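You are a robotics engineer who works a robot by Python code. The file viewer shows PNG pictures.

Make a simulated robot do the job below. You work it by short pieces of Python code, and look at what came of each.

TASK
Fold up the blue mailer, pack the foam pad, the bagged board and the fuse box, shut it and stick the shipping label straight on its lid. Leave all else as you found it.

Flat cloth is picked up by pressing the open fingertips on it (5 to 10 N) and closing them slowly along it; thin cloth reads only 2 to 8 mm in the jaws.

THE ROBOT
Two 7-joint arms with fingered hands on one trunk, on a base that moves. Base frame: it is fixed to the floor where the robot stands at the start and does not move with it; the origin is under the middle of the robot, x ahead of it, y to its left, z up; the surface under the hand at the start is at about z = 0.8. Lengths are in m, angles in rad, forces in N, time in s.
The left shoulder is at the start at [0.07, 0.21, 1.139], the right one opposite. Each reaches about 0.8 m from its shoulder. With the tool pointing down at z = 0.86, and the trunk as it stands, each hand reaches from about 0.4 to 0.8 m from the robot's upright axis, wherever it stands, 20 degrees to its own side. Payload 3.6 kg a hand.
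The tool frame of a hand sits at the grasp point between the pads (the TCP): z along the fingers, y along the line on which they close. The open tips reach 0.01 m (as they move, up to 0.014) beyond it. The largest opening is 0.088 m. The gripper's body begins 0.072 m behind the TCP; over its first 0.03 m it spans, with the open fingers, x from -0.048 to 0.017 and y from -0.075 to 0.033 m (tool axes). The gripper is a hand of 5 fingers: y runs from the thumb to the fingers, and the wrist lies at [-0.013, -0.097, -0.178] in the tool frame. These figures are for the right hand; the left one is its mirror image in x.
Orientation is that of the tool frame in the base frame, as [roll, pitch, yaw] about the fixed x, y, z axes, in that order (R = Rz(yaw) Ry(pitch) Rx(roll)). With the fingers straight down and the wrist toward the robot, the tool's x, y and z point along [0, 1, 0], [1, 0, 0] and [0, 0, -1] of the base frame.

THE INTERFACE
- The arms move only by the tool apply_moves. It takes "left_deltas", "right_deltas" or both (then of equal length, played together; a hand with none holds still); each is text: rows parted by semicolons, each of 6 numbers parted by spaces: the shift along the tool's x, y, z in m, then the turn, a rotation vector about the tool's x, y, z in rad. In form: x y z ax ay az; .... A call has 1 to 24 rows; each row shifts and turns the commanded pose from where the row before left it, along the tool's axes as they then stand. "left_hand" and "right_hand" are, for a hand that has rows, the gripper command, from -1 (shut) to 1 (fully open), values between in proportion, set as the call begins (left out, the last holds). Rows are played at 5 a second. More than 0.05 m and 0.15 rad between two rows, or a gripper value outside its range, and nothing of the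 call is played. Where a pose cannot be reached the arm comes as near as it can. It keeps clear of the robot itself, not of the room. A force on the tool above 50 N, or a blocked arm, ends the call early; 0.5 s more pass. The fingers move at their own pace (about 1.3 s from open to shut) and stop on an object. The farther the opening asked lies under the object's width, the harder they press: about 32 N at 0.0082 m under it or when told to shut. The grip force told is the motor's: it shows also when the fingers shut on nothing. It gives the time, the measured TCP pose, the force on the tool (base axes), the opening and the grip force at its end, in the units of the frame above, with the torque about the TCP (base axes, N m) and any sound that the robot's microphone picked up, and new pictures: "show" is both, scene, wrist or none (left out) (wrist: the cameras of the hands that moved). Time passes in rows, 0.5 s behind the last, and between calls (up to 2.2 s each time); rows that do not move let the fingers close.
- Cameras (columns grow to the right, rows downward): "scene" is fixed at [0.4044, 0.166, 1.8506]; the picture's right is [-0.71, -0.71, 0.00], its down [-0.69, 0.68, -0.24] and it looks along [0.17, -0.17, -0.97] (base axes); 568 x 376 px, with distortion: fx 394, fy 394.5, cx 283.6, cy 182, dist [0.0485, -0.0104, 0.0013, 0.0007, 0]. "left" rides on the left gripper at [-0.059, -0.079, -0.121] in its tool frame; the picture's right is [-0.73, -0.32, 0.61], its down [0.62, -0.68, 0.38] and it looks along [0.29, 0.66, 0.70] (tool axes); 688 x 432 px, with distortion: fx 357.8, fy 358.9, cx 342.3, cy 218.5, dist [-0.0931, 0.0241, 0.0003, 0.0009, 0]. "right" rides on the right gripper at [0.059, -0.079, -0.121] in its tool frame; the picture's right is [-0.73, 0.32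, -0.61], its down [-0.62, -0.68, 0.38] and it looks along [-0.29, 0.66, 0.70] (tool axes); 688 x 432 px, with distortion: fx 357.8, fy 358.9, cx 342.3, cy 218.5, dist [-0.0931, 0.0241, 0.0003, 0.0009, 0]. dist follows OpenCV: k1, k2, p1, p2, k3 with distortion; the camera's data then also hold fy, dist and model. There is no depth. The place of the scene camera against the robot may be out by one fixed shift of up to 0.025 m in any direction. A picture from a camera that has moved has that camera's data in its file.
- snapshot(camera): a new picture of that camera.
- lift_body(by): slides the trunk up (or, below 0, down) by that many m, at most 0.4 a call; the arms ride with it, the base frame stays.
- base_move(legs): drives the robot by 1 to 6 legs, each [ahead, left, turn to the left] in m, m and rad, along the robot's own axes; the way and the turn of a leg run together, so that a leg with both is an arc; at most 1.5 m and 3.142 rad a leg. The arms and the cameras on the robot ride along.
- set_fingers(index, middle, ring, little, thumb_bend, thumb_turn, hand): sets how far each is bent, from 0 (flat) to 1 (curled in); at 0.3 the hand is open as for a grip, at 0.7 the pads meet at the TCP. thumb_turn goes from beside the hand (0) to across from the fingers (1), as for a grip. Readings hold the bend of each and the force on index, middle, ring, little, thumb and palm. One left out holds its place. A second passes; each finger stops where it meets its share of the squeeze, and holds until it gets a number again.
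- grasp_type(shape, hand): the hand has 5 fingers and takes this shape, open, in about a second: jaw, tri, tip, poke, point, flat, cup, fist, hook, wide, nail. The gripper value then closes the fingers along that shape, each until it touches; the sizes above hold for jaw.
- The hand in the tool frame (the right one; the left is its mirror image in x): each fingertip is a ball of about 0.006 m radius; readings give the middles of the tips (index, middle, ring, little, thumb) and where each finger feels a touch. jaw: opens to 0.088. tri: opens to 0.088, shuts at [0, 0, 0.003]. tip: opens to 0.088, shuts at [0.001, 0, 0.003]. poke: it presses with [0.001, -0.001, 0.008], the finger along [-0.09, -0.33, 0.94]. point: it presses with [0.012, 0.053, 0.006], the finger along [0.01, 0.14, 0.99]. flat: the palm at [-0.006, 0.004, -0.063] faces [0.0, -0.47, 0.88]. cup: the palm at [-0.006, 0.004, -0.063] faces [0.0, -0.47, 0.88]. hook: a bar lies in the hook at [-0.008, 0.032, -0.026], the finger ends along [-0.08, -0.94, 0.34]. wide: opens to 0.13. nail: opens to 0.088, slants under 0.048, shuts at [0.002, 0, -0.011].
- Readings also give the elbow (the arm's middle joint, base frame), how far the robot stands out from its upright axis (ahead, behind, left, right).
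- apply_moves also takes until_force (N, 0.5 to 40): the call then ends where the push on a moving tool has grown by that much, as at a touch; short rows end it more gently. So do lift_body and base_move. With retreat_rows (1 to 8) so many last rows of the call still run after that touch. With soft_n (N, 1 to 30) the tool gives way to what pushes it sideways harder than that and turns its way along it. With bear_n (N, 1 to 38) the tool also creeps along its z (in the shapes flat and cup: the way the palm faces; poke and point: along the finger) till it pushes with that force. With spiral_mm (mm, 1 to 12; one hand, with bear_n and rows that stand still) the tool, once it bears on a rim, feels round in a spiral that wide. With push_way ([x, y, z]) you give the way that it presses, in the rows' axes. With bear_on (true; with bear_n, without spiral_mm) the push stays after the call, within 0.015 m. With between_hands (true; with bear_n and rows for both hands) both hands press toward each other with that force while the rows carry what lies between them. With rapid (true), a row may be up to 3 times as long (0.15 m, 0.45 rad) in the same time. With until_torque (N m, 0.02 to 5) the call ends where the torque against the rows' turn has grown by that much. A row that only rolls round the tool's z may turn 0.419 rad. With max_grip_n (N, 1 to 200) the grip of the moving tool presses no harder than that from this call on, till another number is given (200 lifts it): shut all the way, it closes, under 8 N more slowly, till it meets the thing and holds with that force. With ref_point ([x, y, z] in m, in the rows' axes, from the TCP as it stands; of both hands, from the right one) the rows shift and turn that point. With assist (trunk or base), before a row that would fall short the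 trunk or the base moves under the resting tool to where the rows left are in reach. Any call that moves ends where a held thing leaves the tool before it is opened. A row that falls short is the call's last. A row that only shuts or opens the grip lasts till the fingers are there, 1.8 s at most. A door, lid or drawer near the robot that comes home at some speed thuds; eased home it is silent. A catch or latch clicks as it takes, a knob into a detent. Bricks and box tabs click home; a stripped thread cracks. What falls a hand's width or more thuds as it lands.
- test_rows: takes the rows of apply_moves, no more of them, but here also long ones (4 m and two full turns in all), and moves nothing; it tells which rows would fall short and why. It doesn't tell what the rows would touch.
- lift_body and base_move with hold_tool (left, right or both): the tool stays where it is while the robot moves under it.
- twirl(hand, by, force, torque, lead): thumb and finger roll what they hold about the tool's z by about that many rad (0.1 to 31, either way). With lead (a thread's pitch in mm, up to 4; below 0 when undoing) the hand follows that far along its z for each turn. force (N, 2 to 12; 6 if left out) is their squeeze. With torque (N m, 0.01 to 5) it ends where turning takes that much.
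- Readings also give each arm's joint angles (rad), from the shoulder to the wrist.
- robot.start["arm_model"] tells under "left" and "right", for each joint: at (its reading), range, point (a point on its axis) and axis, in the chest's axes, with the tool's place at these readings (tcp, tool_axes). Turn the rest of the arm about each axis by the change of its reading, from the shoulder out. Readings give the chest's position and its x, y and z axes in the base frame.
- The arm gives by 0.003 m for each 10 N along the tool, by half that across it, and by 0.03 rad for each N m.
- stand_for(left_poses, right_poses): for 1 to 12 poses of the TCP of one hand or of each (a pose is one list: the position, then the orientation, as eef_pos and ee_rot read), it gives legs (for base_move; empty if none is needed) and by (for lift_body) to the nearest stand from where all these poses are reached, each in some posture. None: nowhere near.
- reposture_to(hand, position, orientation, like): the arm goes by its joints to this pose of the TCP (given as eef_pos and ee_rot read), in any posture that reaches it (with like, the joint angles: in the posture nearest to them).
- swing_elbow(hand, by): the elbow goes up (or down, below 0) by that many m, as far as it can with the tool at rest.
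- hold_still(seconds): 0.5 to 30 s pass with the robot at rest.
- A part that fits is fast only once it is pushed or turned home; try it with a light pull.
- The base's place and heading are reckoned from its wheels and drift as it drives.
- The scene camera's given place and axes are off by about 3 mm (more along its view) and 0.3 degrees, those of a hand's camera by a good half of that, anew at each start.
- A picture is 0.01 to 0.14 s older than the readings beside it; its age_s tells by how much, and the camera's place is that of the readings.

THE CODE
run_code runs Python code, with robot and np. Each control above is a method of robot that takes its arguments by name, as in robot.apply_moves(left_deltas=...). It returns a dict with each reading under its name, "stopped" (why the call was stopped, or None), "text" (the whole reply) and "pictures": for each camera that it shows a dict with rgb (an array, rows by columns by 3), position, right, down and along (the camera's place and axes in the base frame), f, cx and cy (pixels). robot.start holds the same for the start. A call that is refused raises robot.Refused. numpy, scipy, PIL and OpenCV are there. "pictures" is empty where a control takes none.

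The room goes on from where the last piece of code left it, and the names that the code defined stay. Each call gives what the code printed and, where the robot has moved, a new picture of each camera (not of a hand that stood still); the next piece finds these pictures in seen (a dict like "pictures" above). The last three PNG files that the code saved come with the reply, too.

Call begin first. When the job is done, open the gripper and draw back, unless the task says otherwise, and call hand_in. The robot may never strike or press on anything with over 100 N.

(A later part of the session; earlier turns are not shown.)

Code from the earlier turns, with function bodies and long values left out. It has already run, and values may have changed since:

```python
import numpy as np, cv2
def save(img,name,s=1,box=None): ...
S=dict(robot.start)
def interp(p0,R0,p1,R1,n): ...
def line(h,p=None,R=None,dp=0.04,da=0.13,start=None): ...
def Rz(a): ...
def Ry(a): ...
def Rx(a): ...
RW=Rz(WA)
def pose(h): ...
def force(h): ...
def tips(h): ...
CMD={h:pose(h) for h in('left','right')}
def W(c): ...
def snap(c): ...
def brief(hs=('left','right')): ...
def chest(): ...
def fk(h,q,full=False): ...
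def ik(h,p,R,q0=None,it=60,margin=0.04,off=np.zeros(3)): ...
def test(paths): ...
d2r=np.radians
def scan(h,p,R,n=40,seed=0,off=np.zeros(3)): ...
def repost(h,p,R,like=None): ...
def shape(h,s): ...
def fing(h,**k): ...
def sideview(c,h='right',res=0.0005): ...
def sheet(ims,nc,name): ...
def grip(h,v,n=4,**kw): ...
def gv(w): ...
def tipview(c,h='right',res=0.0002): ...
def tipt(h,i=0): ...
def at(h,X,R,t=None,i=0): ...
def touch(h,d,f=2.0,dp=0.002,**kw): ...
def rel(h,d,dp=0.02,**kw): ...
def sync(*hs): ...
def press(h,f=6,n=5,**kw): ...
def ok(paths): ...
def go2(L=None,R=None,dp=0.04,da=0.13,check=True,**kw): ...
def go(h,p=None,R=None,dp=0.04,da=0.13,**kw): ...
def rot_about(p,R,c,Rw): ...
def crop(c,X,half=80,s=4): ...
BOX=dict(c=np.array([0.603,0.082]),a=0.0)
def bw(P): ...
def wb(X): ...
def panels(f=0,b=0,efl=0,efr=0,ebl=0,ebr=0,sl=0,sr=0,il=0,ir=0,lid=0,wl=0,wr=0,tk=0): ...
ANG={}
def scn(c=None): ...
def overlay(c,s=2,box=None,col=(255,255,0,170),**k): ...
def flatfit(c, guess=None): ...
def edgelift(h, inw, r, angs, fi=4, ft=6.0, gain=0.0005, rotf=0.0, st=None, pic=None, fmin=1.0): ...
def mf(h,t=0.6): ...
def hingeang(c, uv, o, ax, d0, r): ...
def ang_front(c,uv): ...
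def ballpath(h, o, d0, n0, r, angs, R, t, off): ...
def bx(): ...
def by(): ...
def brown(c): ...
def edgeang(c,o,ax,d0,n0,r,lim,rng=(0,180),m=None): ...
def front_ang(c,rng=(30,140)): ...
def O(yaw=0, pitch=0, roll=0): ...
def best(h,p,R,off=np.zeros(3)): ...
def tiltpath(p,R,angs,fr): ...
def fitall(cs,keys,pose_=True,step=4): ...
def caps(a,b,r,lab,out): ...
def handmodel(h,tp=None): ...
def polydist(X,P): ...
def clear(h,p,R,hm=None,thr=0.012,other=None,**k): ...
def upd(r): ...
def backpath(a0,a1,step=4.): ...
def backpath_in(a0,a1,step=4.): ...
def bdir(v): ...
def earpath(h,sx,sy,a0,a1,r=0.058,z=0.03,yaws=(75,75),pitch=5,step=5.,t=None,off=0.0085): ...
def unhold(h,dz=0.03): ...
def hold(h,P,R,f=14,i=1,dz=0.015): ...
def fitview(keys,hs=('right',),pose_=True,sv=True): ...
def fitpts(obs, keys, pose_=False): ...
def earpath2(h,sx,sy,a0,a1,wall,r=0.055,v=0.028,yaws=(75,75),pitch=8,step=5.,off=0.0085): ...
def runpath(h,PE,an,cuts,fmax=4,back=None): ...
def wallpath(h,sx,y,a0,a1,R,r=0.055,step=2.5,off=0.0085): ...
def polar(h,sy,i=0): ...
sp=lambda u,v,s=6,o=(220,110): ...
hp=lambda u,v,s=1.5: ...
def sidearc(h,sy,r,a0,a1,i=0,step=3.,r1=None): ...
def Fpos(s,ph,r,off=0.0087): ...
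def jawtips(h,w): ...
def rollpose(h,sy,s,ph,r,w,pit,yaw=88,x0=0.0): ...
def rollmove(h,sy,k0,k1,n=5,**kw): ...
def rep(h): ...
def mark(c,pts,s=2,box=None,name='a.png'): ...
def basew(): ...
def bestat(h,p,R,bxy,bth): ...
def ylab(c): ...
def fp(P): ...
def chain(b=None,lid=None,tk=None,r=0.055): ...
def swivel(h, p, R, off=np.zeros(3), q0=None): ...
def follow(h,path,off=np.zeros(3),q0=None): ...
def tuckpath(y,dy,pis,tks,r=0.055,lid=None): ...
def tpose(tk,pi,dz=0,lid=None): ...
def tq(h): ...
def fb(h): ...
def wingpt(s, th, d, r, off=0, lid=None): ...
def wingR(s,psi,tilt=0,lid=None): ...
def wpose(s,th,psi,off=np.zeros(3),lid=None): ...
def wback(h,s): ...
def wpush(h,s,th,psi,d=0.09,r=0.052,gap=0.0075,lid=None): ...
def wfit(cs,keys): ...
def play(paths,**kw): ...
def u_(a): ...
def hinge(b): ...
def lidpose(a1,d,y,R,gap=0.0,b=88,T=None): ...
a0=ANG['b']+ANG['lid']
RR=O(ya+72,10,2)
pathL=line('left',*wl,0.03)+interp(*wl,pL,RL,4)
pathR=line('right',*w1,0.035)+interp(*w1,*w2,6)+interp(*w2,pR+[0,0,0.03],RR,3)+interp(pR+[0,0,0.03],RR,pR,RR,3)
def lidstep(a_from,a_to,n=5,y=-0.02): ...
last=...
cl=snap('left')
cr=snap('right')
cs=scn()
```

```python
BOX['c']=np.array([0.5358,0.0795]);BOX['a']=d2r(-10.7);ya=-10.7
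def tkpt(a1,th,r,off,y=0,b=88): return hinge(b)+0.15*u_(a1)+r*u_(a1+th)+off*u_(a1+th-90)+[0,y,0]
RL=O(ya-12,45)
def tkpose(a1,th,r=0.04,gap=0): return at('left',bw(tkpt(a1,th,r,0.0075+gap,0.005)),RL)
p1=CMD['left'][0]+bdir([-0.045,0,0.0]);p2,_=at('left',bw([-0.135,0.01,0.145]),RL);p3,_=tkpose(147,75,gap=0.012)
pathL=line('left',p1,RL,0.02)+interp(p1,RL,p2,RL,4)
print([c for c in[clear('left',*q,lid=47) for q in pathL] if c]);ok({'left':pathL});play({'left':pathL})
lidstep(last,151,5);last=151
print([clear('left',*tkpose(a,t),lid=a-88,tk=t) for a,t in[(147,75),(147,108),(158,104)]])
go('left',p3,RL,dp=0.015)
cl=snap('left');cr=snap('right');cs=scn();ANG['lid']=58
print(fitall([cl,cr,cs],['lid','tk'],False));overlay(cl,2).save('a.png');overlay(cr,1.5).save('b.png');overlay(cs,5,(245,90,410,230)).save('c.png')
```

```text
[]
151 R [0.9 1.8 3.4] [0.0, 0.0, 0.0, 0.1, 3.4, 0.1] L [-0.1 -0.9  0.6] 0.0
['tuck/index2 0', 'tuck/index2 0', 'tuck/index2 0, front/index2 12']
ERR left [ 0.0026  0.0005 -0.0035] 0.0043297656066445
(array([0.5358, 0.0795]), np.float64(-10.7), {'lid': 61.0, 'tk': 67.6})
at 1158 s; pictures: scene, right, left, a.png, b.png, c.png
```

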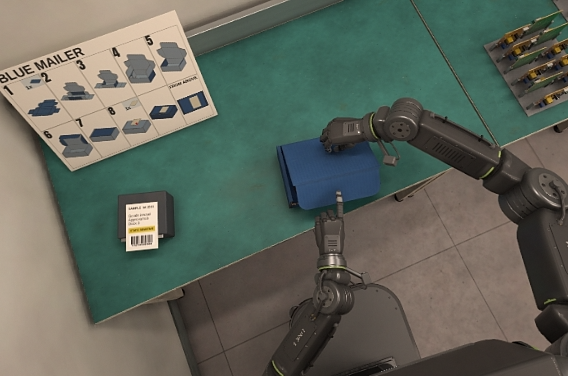

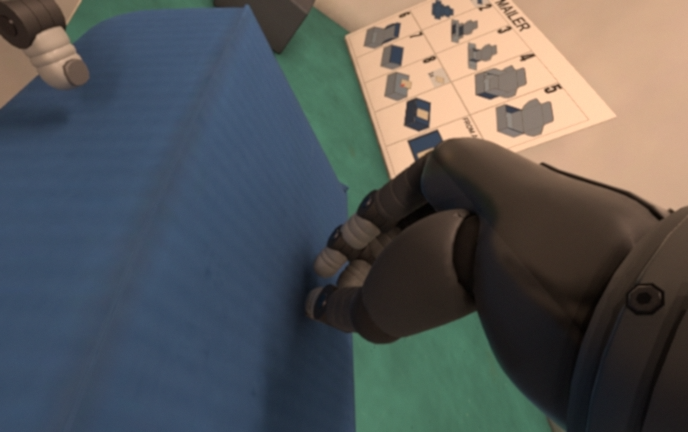

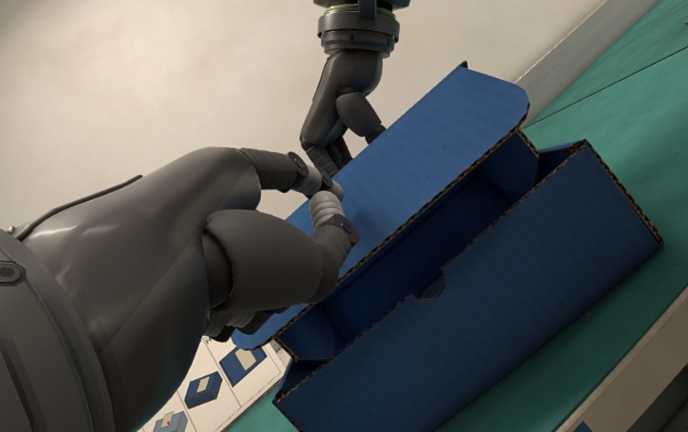

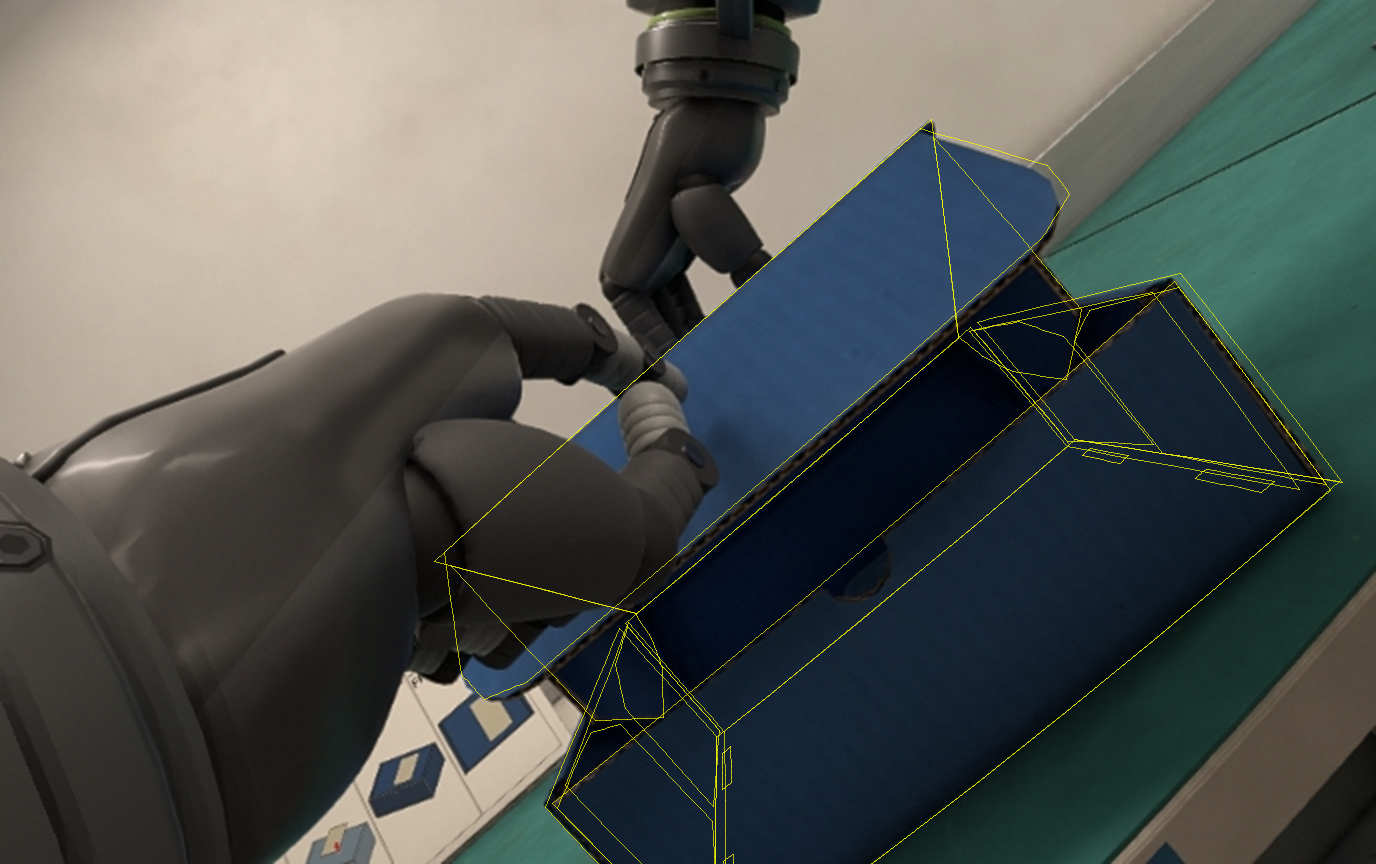

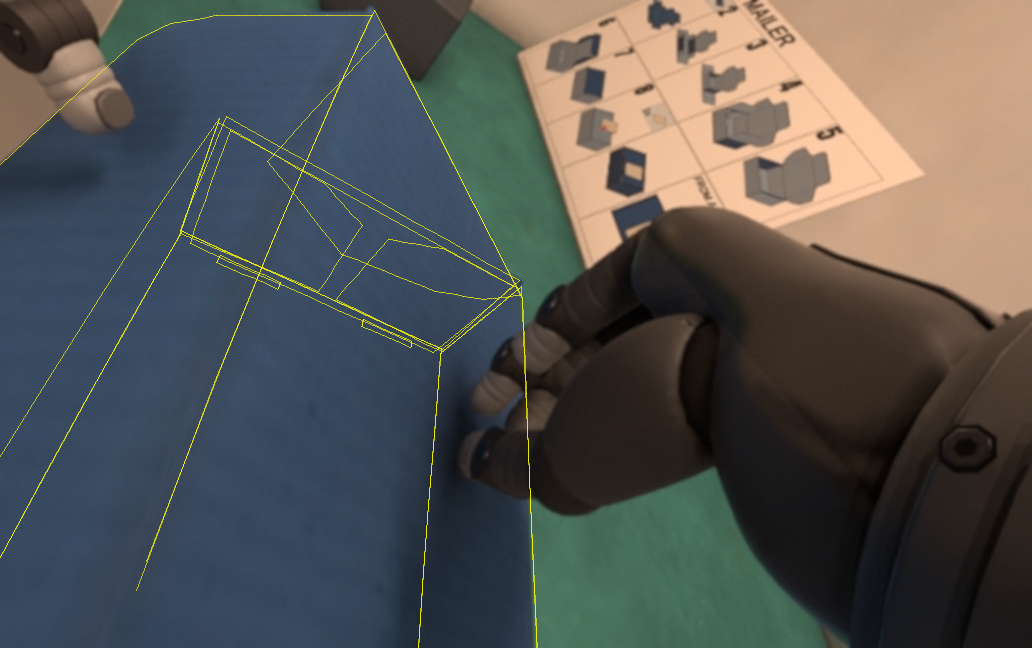

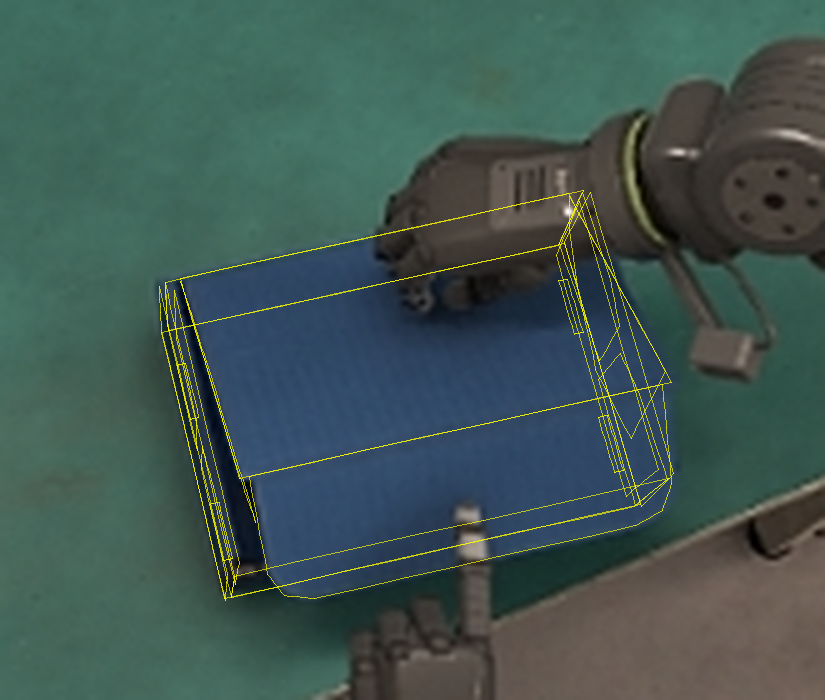

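```python
A=148.5
play({'left':line('left',*tkpose(A,68,0.042,0.002),0.005)})
for seg in([72,77,82,87],[92,96,100],[103,106,109]):
    pp=[tkpose(A,t,0.042) for t in seg];ok({'left':pp});play({'left':pp})
    print(seg[-1],'L',fb('left'),S['left_finger forces'][0],wb(tips('left')[0]).round(4),'R',fb('right'),S['right_finger forces'][4])
    if np.linalg.norm(force('left'))>12: break
cl=snap('left');cr=snap('right');cs=scn();ANG['tk']=103
print(fitall([cl,cr,cs],['lid','tk'],False));overlay(cl,2).save('a.png');overlay(cr,1.5).save('b.png');overlay(cs,5,(245,90,410,230)).save('c.png')
```

```text
87 L [-2.2 -0.3  1.5] 2.9 [-0.0794  0.0048  0.1218] R [ 0.7 -0.4  0.5] 0.7
100 L [-3.   0.8  2.2] 3.2 [-0.0703  0.0069  0.1155] R [ 1.4 -0.1  1.1] 1.3
109 L [-3.4 -0.1  1.3] 3.9 [-0.0649  0.0073  0.1125] R [ 1.7 -0.4  0.6] 1.4
(array([0.5358, 0.0795]), np.float64(-10.7), {'lid': 61.1, 'tk': 110.0})
at 1163 s; pictures: scene, left, a.png, b.png, c.png
```

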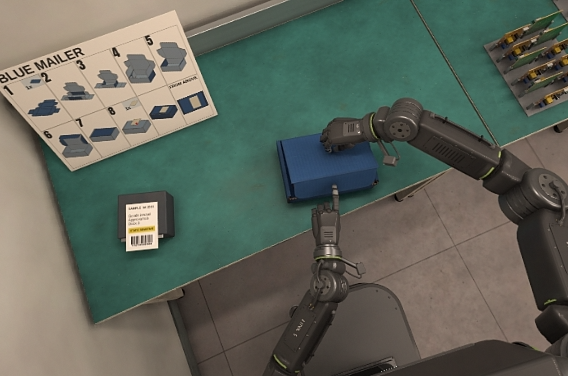

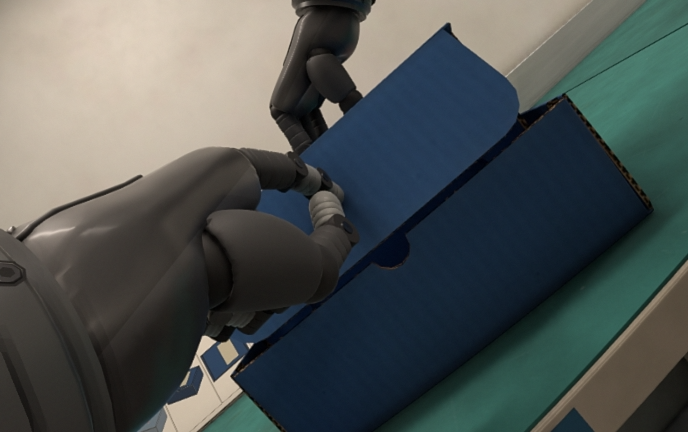

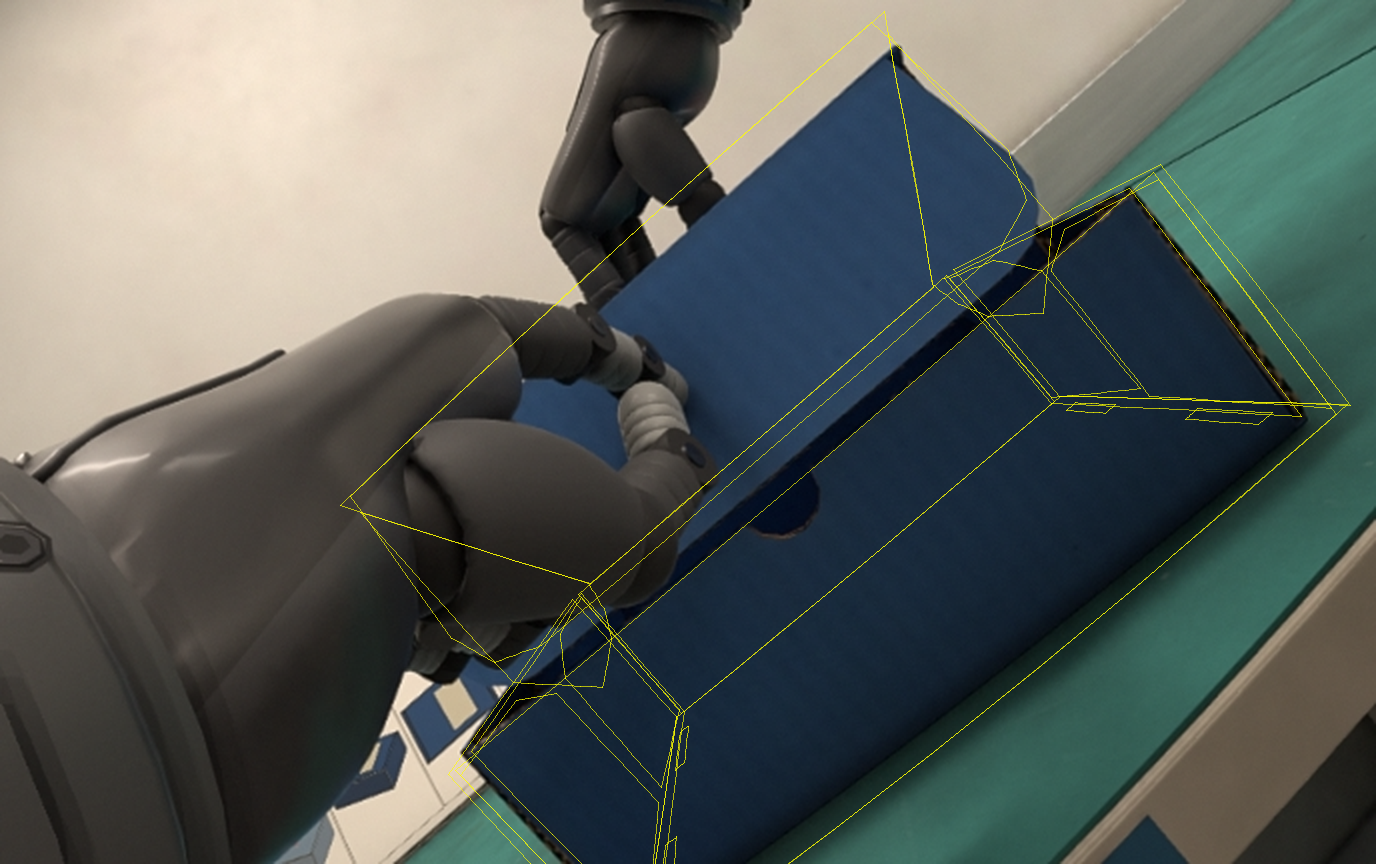

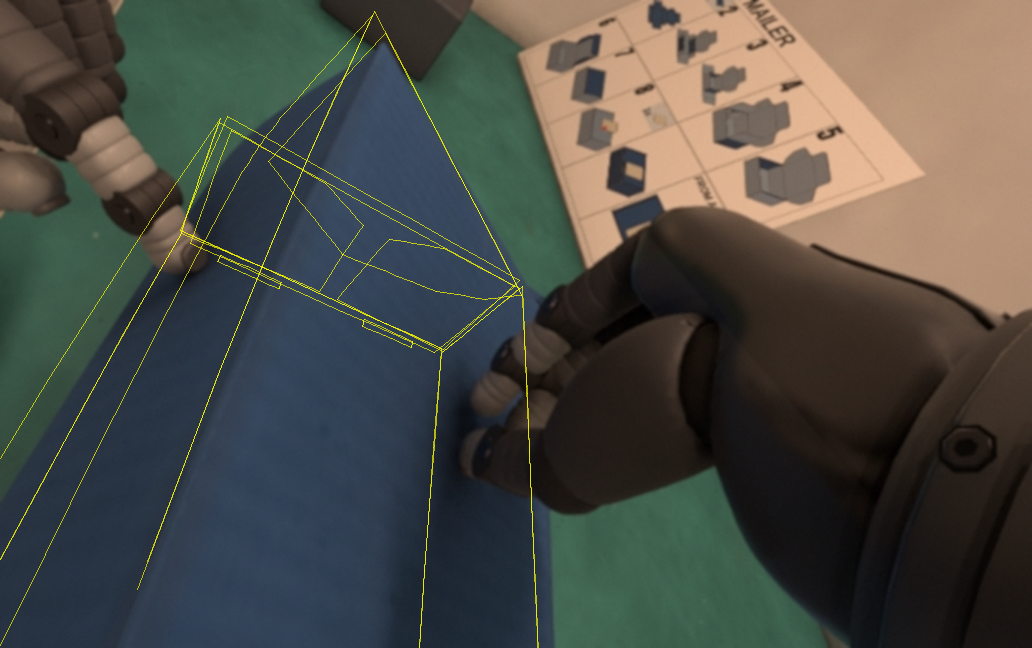

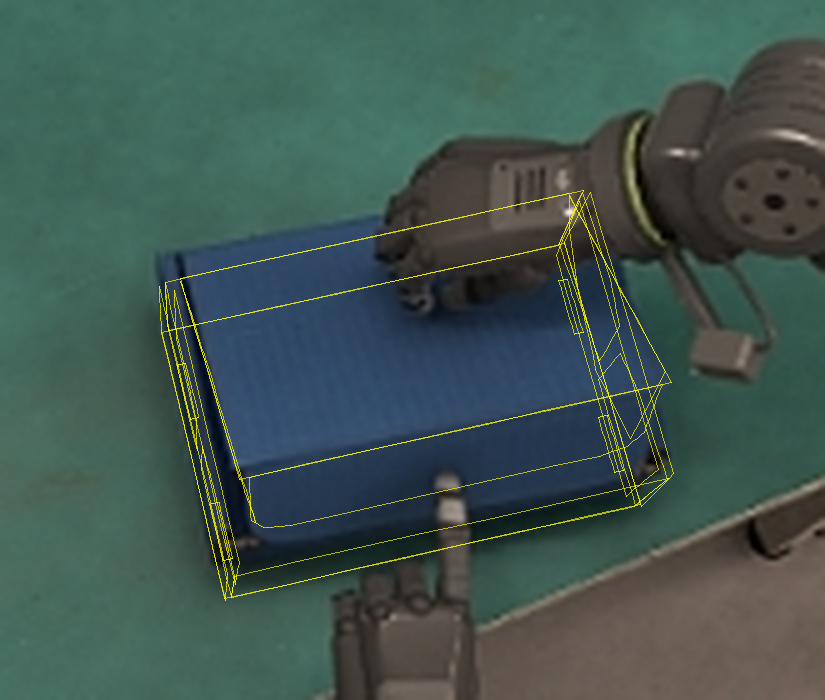

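```python
h2=lambda u,v,s=2:(np.array([u,v])+0.5)/s-0.5
obs=[(cl,'front',1,h2(1130,192)),(cl,'front',0,h2(1302,420)),(cl,'front',2,h2(470,753)),(cl,'lid',1,h2(896,48)),(cr,'lid',2,h2(385,43,1.5))]
print(fitpts(obs,['lid'],True))
ya=np.degrees(BOX['a'])
print(fitall([cl,cr,cs],['tk'],False))
print(wb(tips('left')[0]),wb(tips('right')[4]),[wb(x).round(4) for x in panels(**ANG)['tuck'][3:5]])
overlay(cl,2).save('a.png');overlay(cr,1.5).save('b.png');overlay(cs,5,(245,90,410,230)).save('c.png')
```

```text
(array([546.4,  78.3, -12.1,  64.9]), array([-2.1, -1.6,  0.2, -0.1, -2.3, -1.5, -0.2, -1.4, -0.5,  0.7]))
(array([0.5464, 0.0783]), np.float64(-12.15), {'tk': 92.4})
[-0.0757  0.0046  0.1125] [ 0.0146 -0.022   0.1172] [array([-0.0832, -0.08  ,  0.0797]), array([-0.0832,  0.08  ,  0.0797])]
at 1163 s; pictures: a.png, b.png, c.png
```

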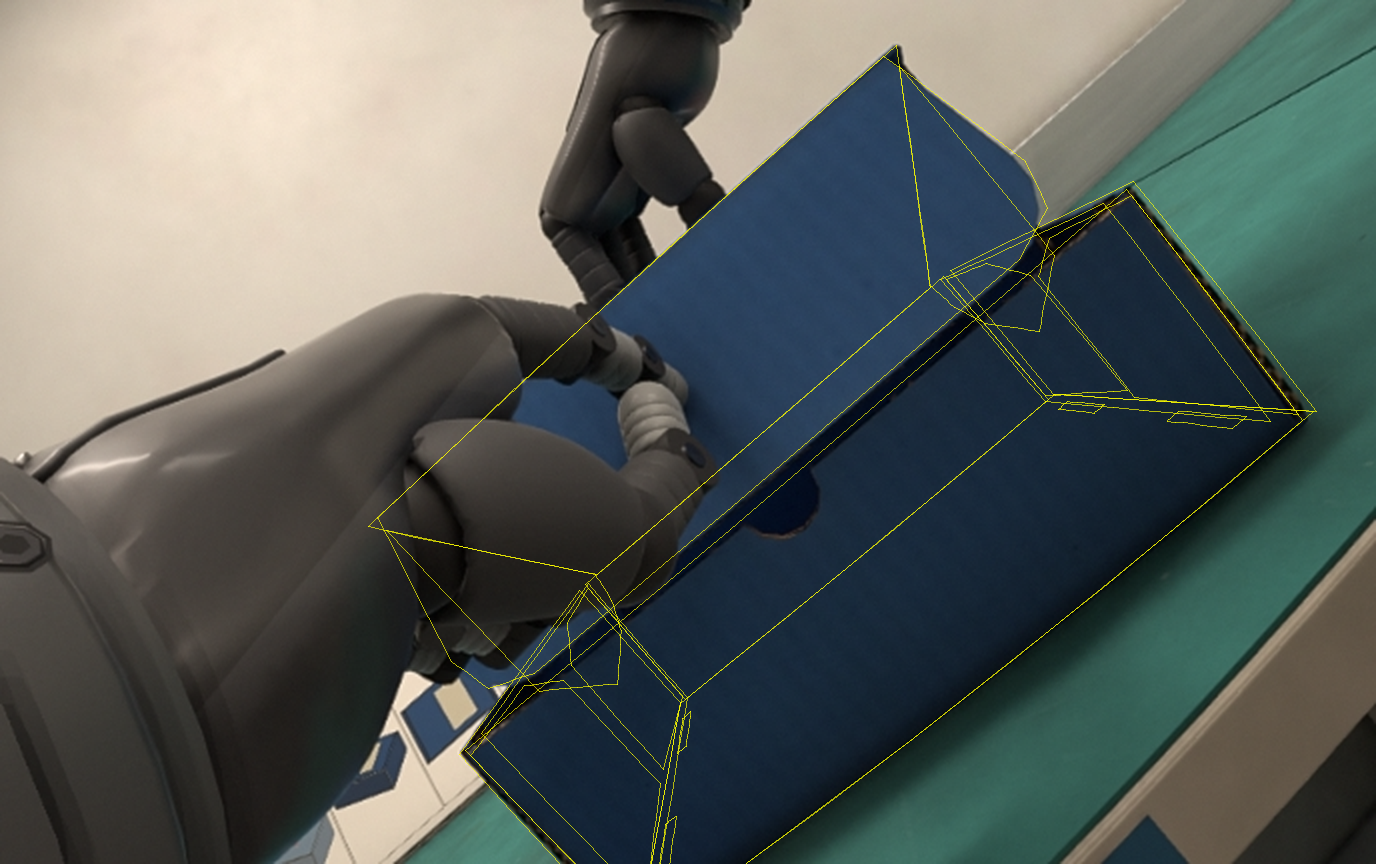

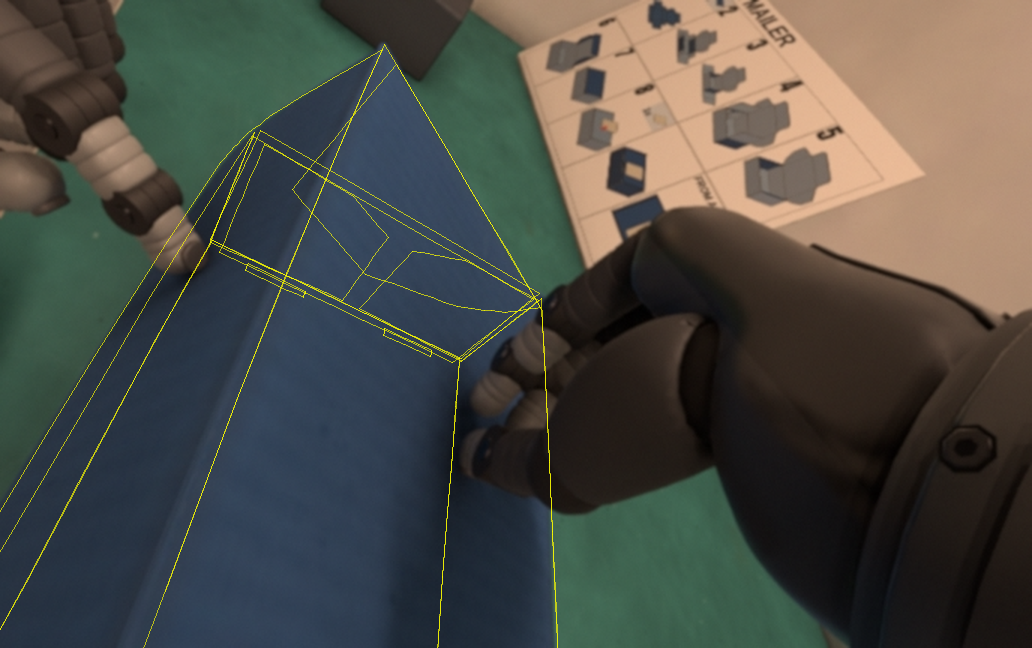

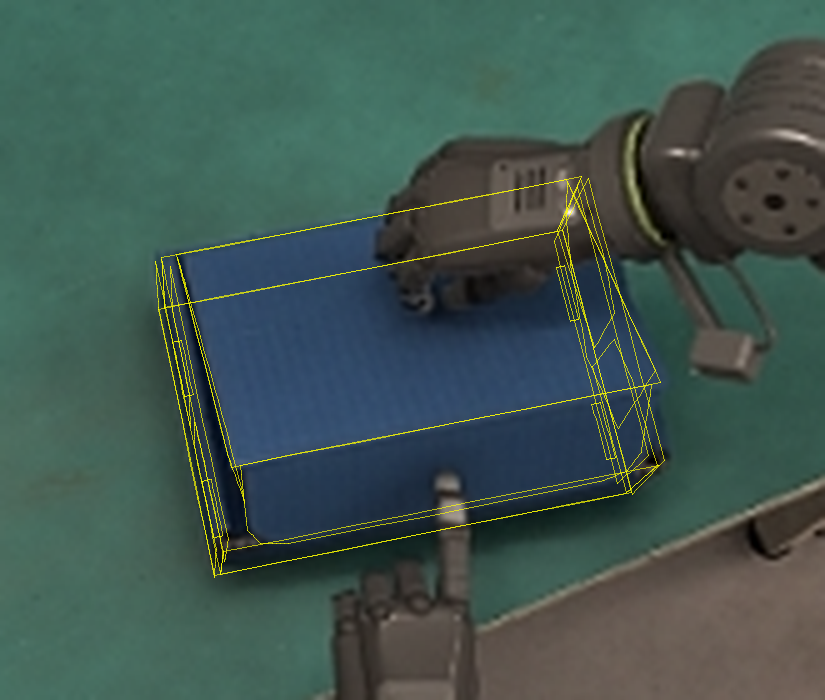

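```python
RL=CMD['left'][1]
eL=CMD['left'][0]-pose('left')[0];print(eL)
for a,t,r in[(151.5,94,0.036),(151,98,0.035),(150.5,102,0.034),(150.5,106,0.033),(150.5,109,0.032)]:
    p,R=tkpose(a,t,r);play({'left':line('left',p,R,0.002)})
    print(t,'L',fb('left'),S['left_finger forces'][0],wb(tips('left')[0]).round(4),'R',fb('right'),S['right_finger forces'][4])
    if np.linalg.norm(force('left'))>12: break
cl=snap('left');cr=snap('right');cs=scn();ANG['tk']=104;ANG['lid']=63
overlay(cl,2).save('a.png');overlay(cr,1.5).save('b.png');overlay(cs,5,(245,90,410,230)).save('c.png')
```

```text
[-0.0008 -0.0008  0.0007]
94 L [-3.  -0.9 -0.1] 2.9 [-0.073   0.0037  0.1141] R [0.6 0.2 3.8] 3.6
98 L [-4.5  0.1  0.2] 4.1 [-0.0719  0.0061  0.1182] R [ 2.3 -0.3  2.5] 3.8
102 L [-2.9  1.   0.1] 3.6 [-0.0682  0.0056  0.1167] R [1.5 0.3 1.1] 2.2
106 L [-3.7  0.8  0.5] 3.9 [-0.0666  0.0048  0.1162] R [ 1.7 -0.6  2.6] 2.2
109 L [-3.4 -0.2  0.2] 3.5 [-0.0651  0.0086  0.1178] R [ 1.2 -0.5  0.9] 2.2
at 1168 s; pictures: scene, left, a.png, b.png, c.png
```

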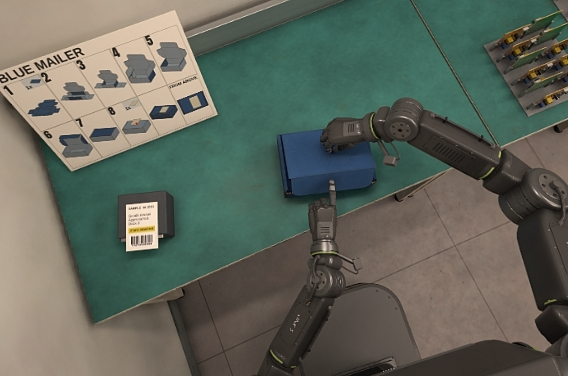

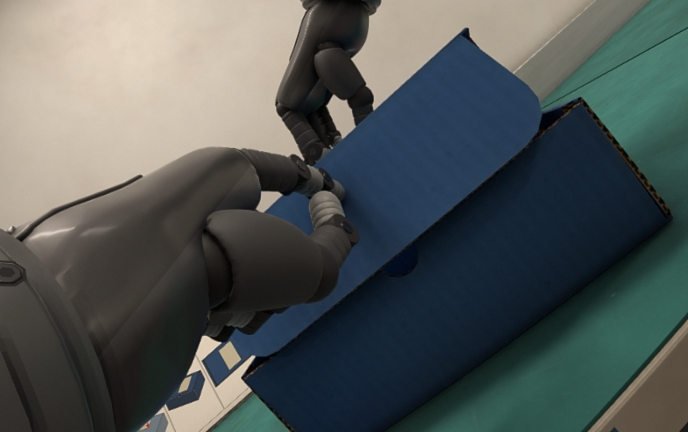

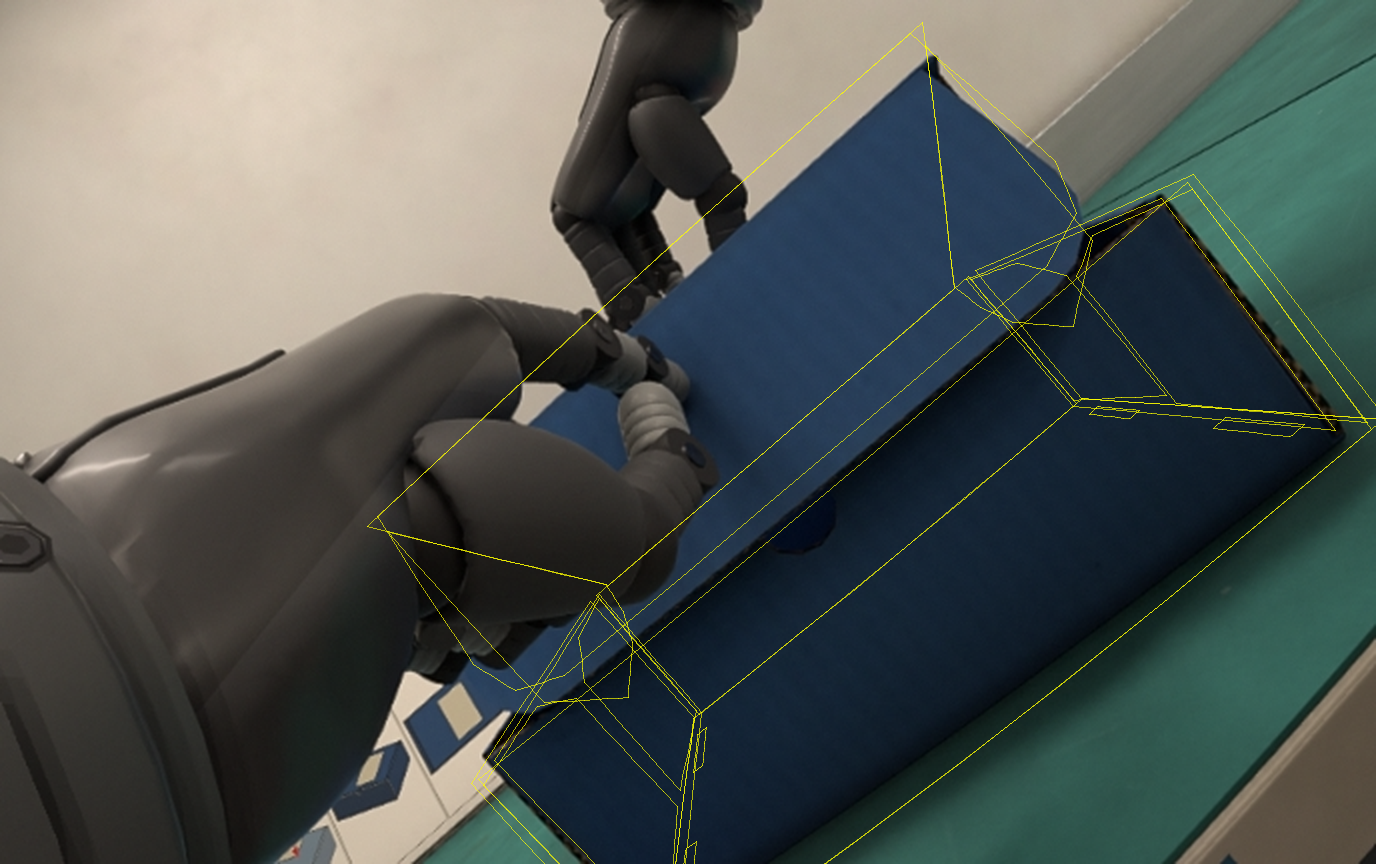

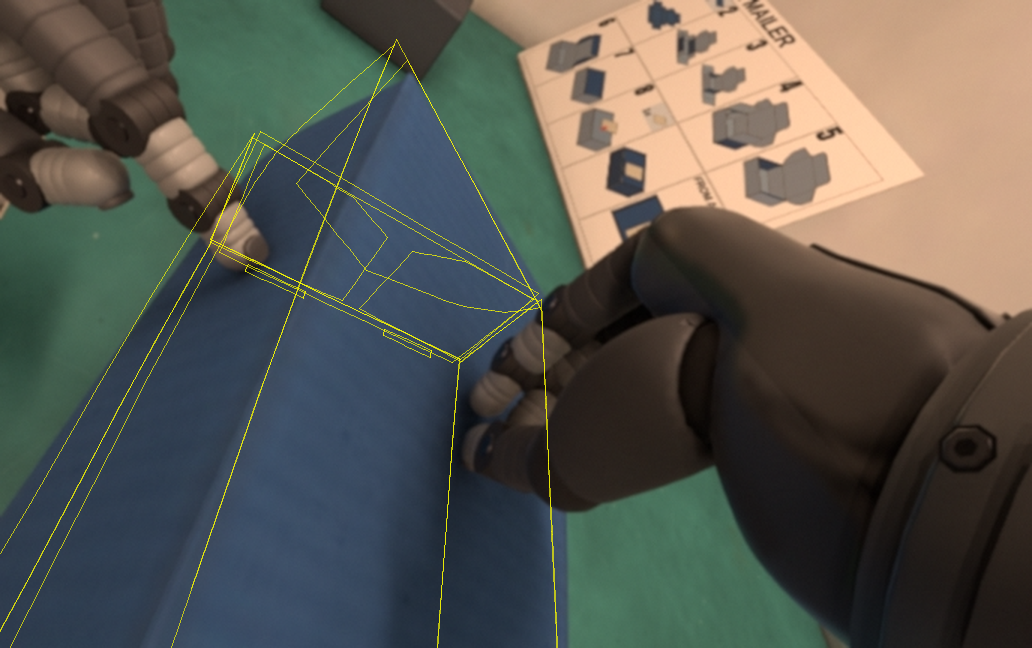

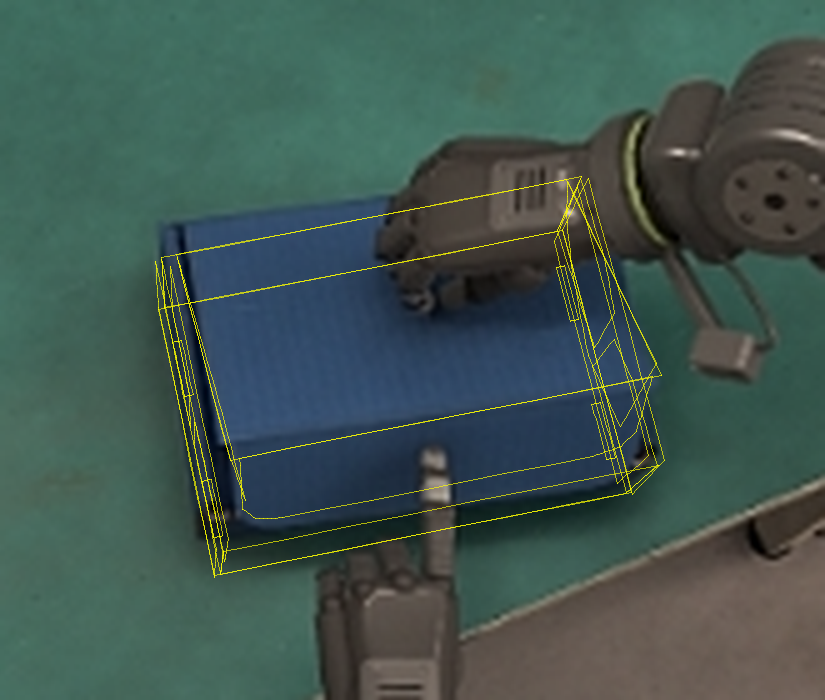

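```python
sync('left');p,R=CMD['left']
play({'left':line('left',p+bdir([-0.045,0,0.035]),R,0.006)})
p,R=CMD['right']
play({'right':line('right',p+bdir([0.045,0,0.03]),R,0.006)})
print(fb('right'),S['right_finger forces'])
p,R=CMD['left'];go('left',p+bdir([-0.03,0,0.01]),R)
cl=snap('left');cr=snap('right');cs=scn()
BOX['c']=np.array([0.557,0.075]);BOX['a']=d2r(-15);ANG['tk']=72;ANG['lid']=42
print(fitall([cl,cr,cs],['lid','tk'],True));ya=np.degrees(BOX['a'])
overlay(cl,2).save('a.png');overlay(cr,1.5).save('b.png');overlay(cs,5,(245,90,410,230)).save('c.png')
```

```text
[ 0.1 -0.7  0. ] [0.0, 0.0, 0.1, 0.1, 0.1, 0.1]
(array([0.5546, 0.0749]), np.float64(-15.37), {'lid': 52.9, 'tk': 70.4})
at 1174 s; pictures: scene, right, left, a.png, b.png, c.png
```

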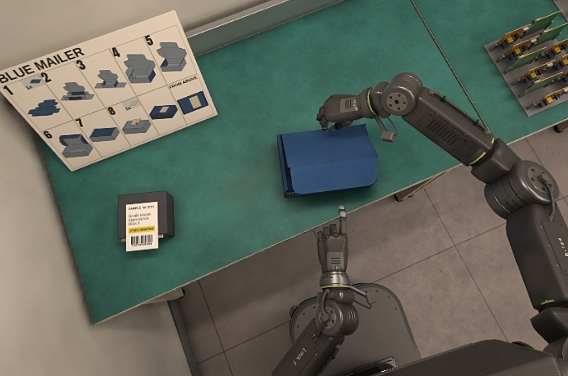

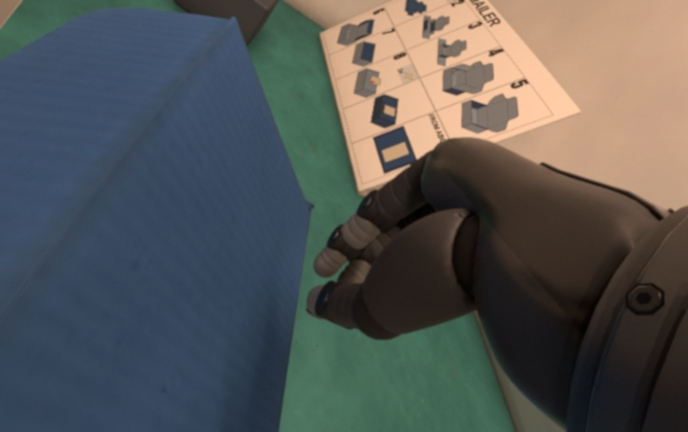

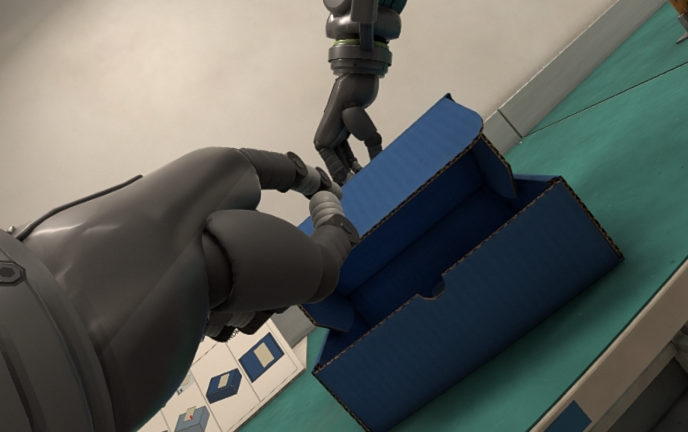

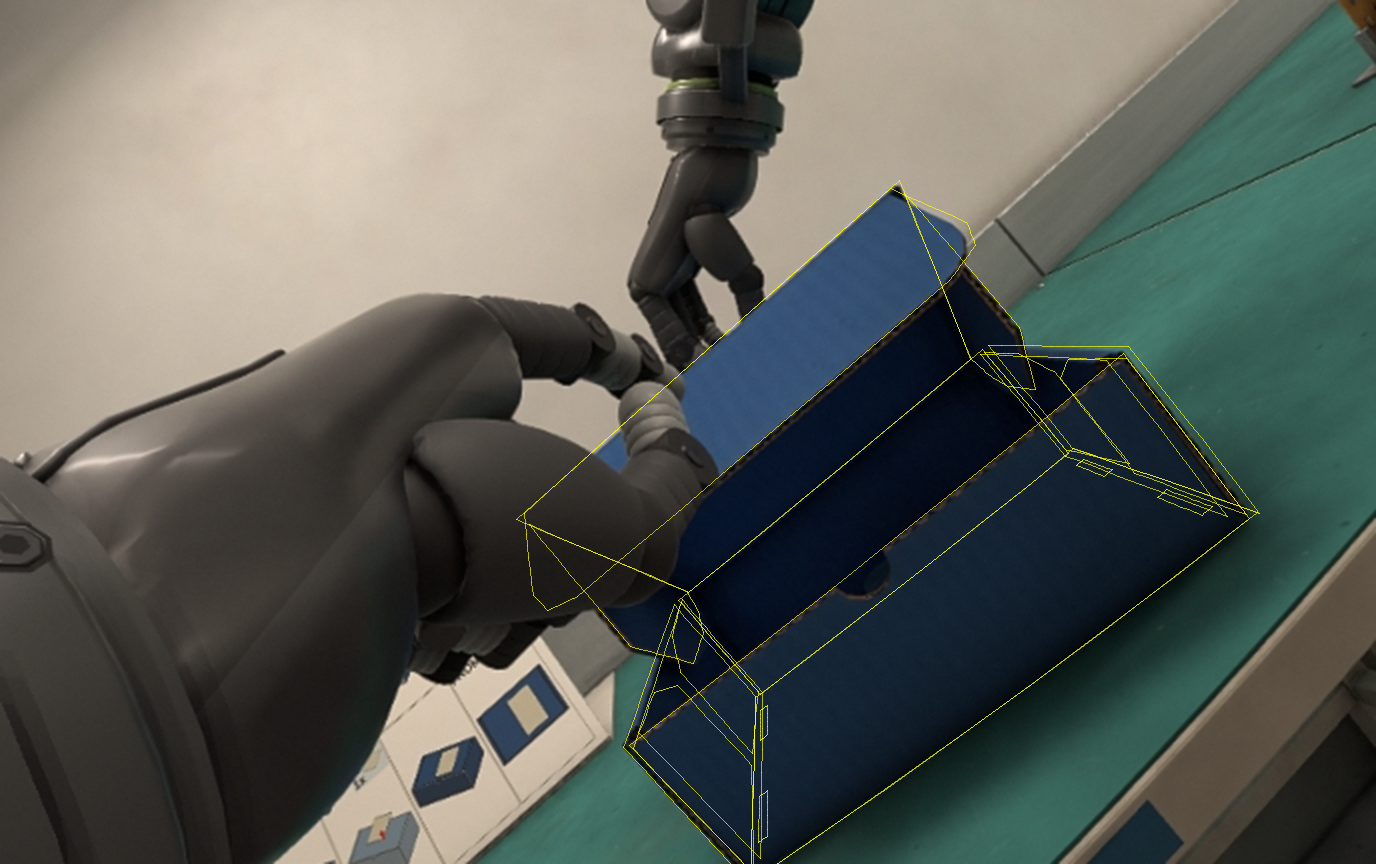

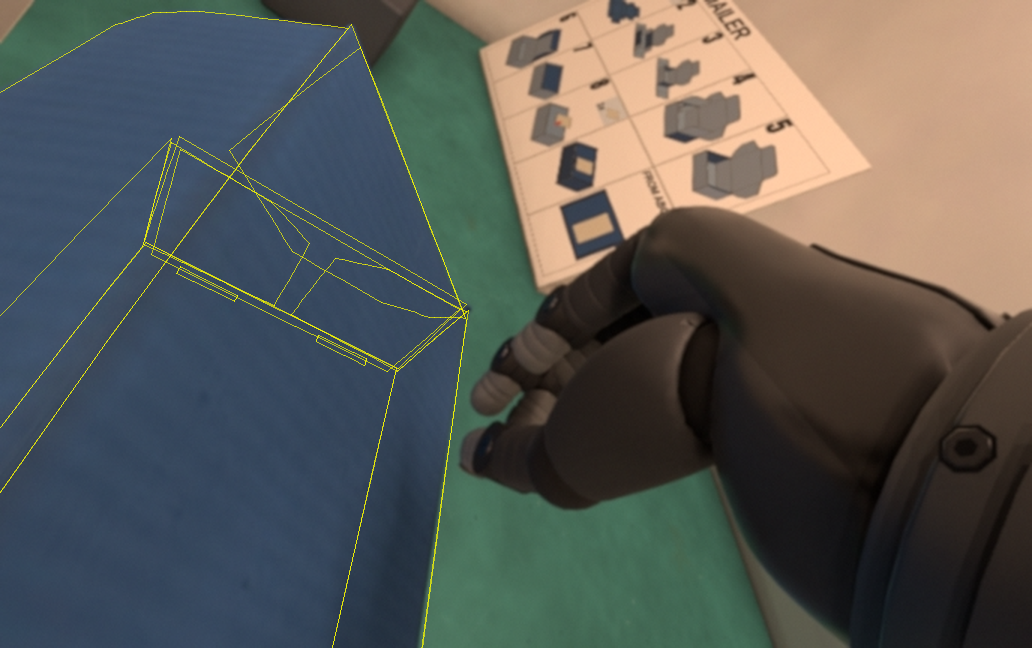

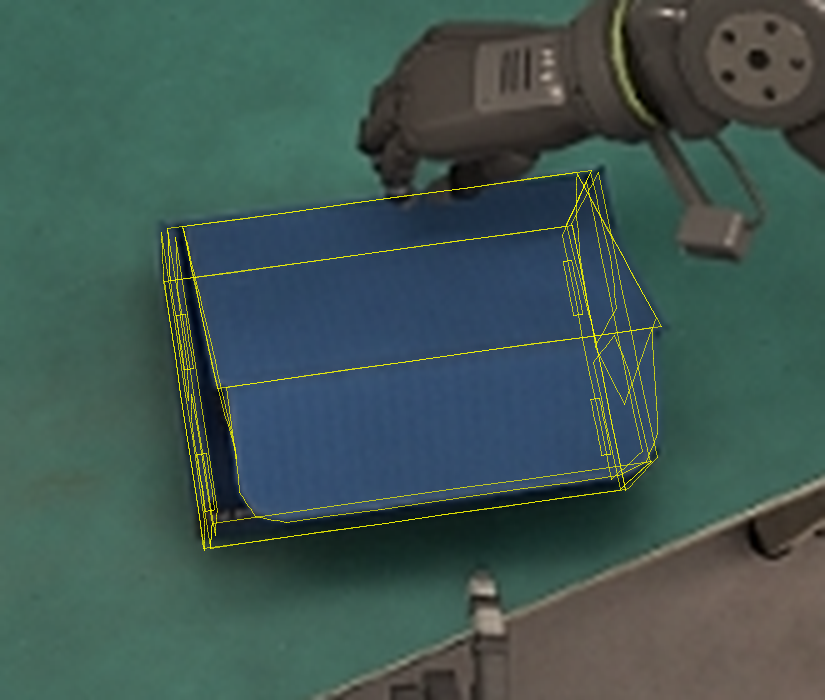

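```python
grip('right',gv(0.07),n=5)
TR=np.array(S['right_fingertips']);print(TR)
for dx in(0,-0.02,-0.04):
  for yaw,pi in[(87,5),(87,12),(75,10)]:
    R=O(ya+yaw,pi);p=bw([0.0895+dx,0.0,0.052])+bdir([0.004,0,0])
    print(dx,yaw,pi,best('right',p,R),clear('right',p-bdir([dx,0,0]),R,other=False))
print(basew())
```

```text
[[ 0.0043  0.0416  0.0036]
 [-0.0081  0.0408  0.0028]
 [-0.0232  0.0406  0.0018]
 [-0.0349  0.0404 -0.0122]
 [-0.0003 -0.0421  0.0018]]
0 87 5 FAIL 0.018 [ 1.48 -0.01 -2.52  0.43  0.14  0.92  1.61] back/thumb1 -3, lid/thumb1 -3
0 87 12 FAIL 0.017 [ 1.44  0.   -2.51  0.37  0.29  0.96  1.49] back/thumb1 -3, lid/thumb1 -3
0 75 10 m 0.47 [ 1.25  0.12 -1.44  0.5   2.09 -0.84 -1.15] lid/thumb1 -9, back/thumb2 -8, wingr/camera 8
-0.02 87 5 m 0.20 [ 1.25 -0.04 -1.06  0.23  1.72 -1.12 -1.37] back/thumb1 -3, lid/thumb1 -3
-0.02 87 12 m 0.32 [ 1.24  0.06 -1.38  0.36  2.18 -1.03 -1.43] back/thumb1 -3, lid/thumb1 -3
-0.02 75 10 m 0.65 [ 1.25  0.25 -1.52  0.78  2.05 -0.73 -0.99] lid/thumb1 -9, back/thumb2 -8, wingr/camera 8
-0.04 87 5 m 0.48 [ 1.27  0.18 -1.52  0.69  2.06 -0.93 -1.15] back/thumb1 -3, lid/thumb1 -3
-0.04 87 12 m 0.51 [ 1.22  0.23 -1.44  0.72  2.14 -0.9  -1.26] back/thumb1 -3, lid/thumb1 -3
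-0.04 75 10 m 0.73 [ 1.27  0.33 -1.59  0.96  2.01 -0.65 -0.87] lid/thumb1 -9, back/thumb2 -8, wingr/camera 8
(array([-0.0189,  0.1484]), -0.12)
at 1176 s; pictures: scene, right
```

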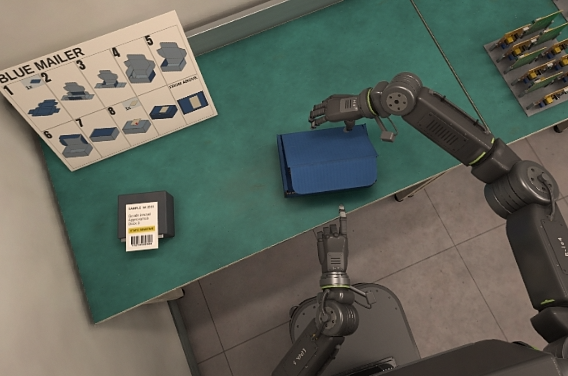

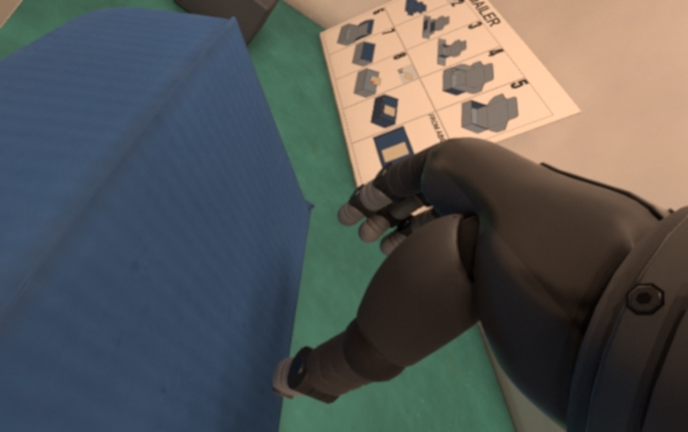

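```python
r=upd(robot.base_move(legs=[[0.05,0,0]],hold_tool='both'));sync('left','right');print(r['stopped'],basew())
cl=snap('left');cr=snap('right')
print(fitall([cl,cr],['lid','tk'],True));ya=np.degrees(BOX['a'])
RB=O(ya+89,6);pB=bw([0.104,0.0,0.052])
path=line('right',pB+[0,0,0.07],RB,0.02)+interp(pB+[0,0,0.07],RB,pB,RB,5)
print([c for c in[clear('right',*q) for q in path] if c],test({'right':path}),S['left_joint angles'])
overlay(cl,1.5).save('a.png');overlay(cr,1.5).save('b.png')
```

```text
None (array([0.0297, 0.1434]), -0.125)
(array([0.5559, 0.0763]), np.float64(-15.54), {'lid': 52.7, 'tk': 70.9})
['back/thumb1 10, lid/thumb1 10', 'back/thumb1 9, lid/thumb1 9'] every row is in reach [-0.314, 0.478, -0.817, 2.505, -0.906, -0.831, 0.897]
at 1177 s; pictures: scene, a.png, b.png
```

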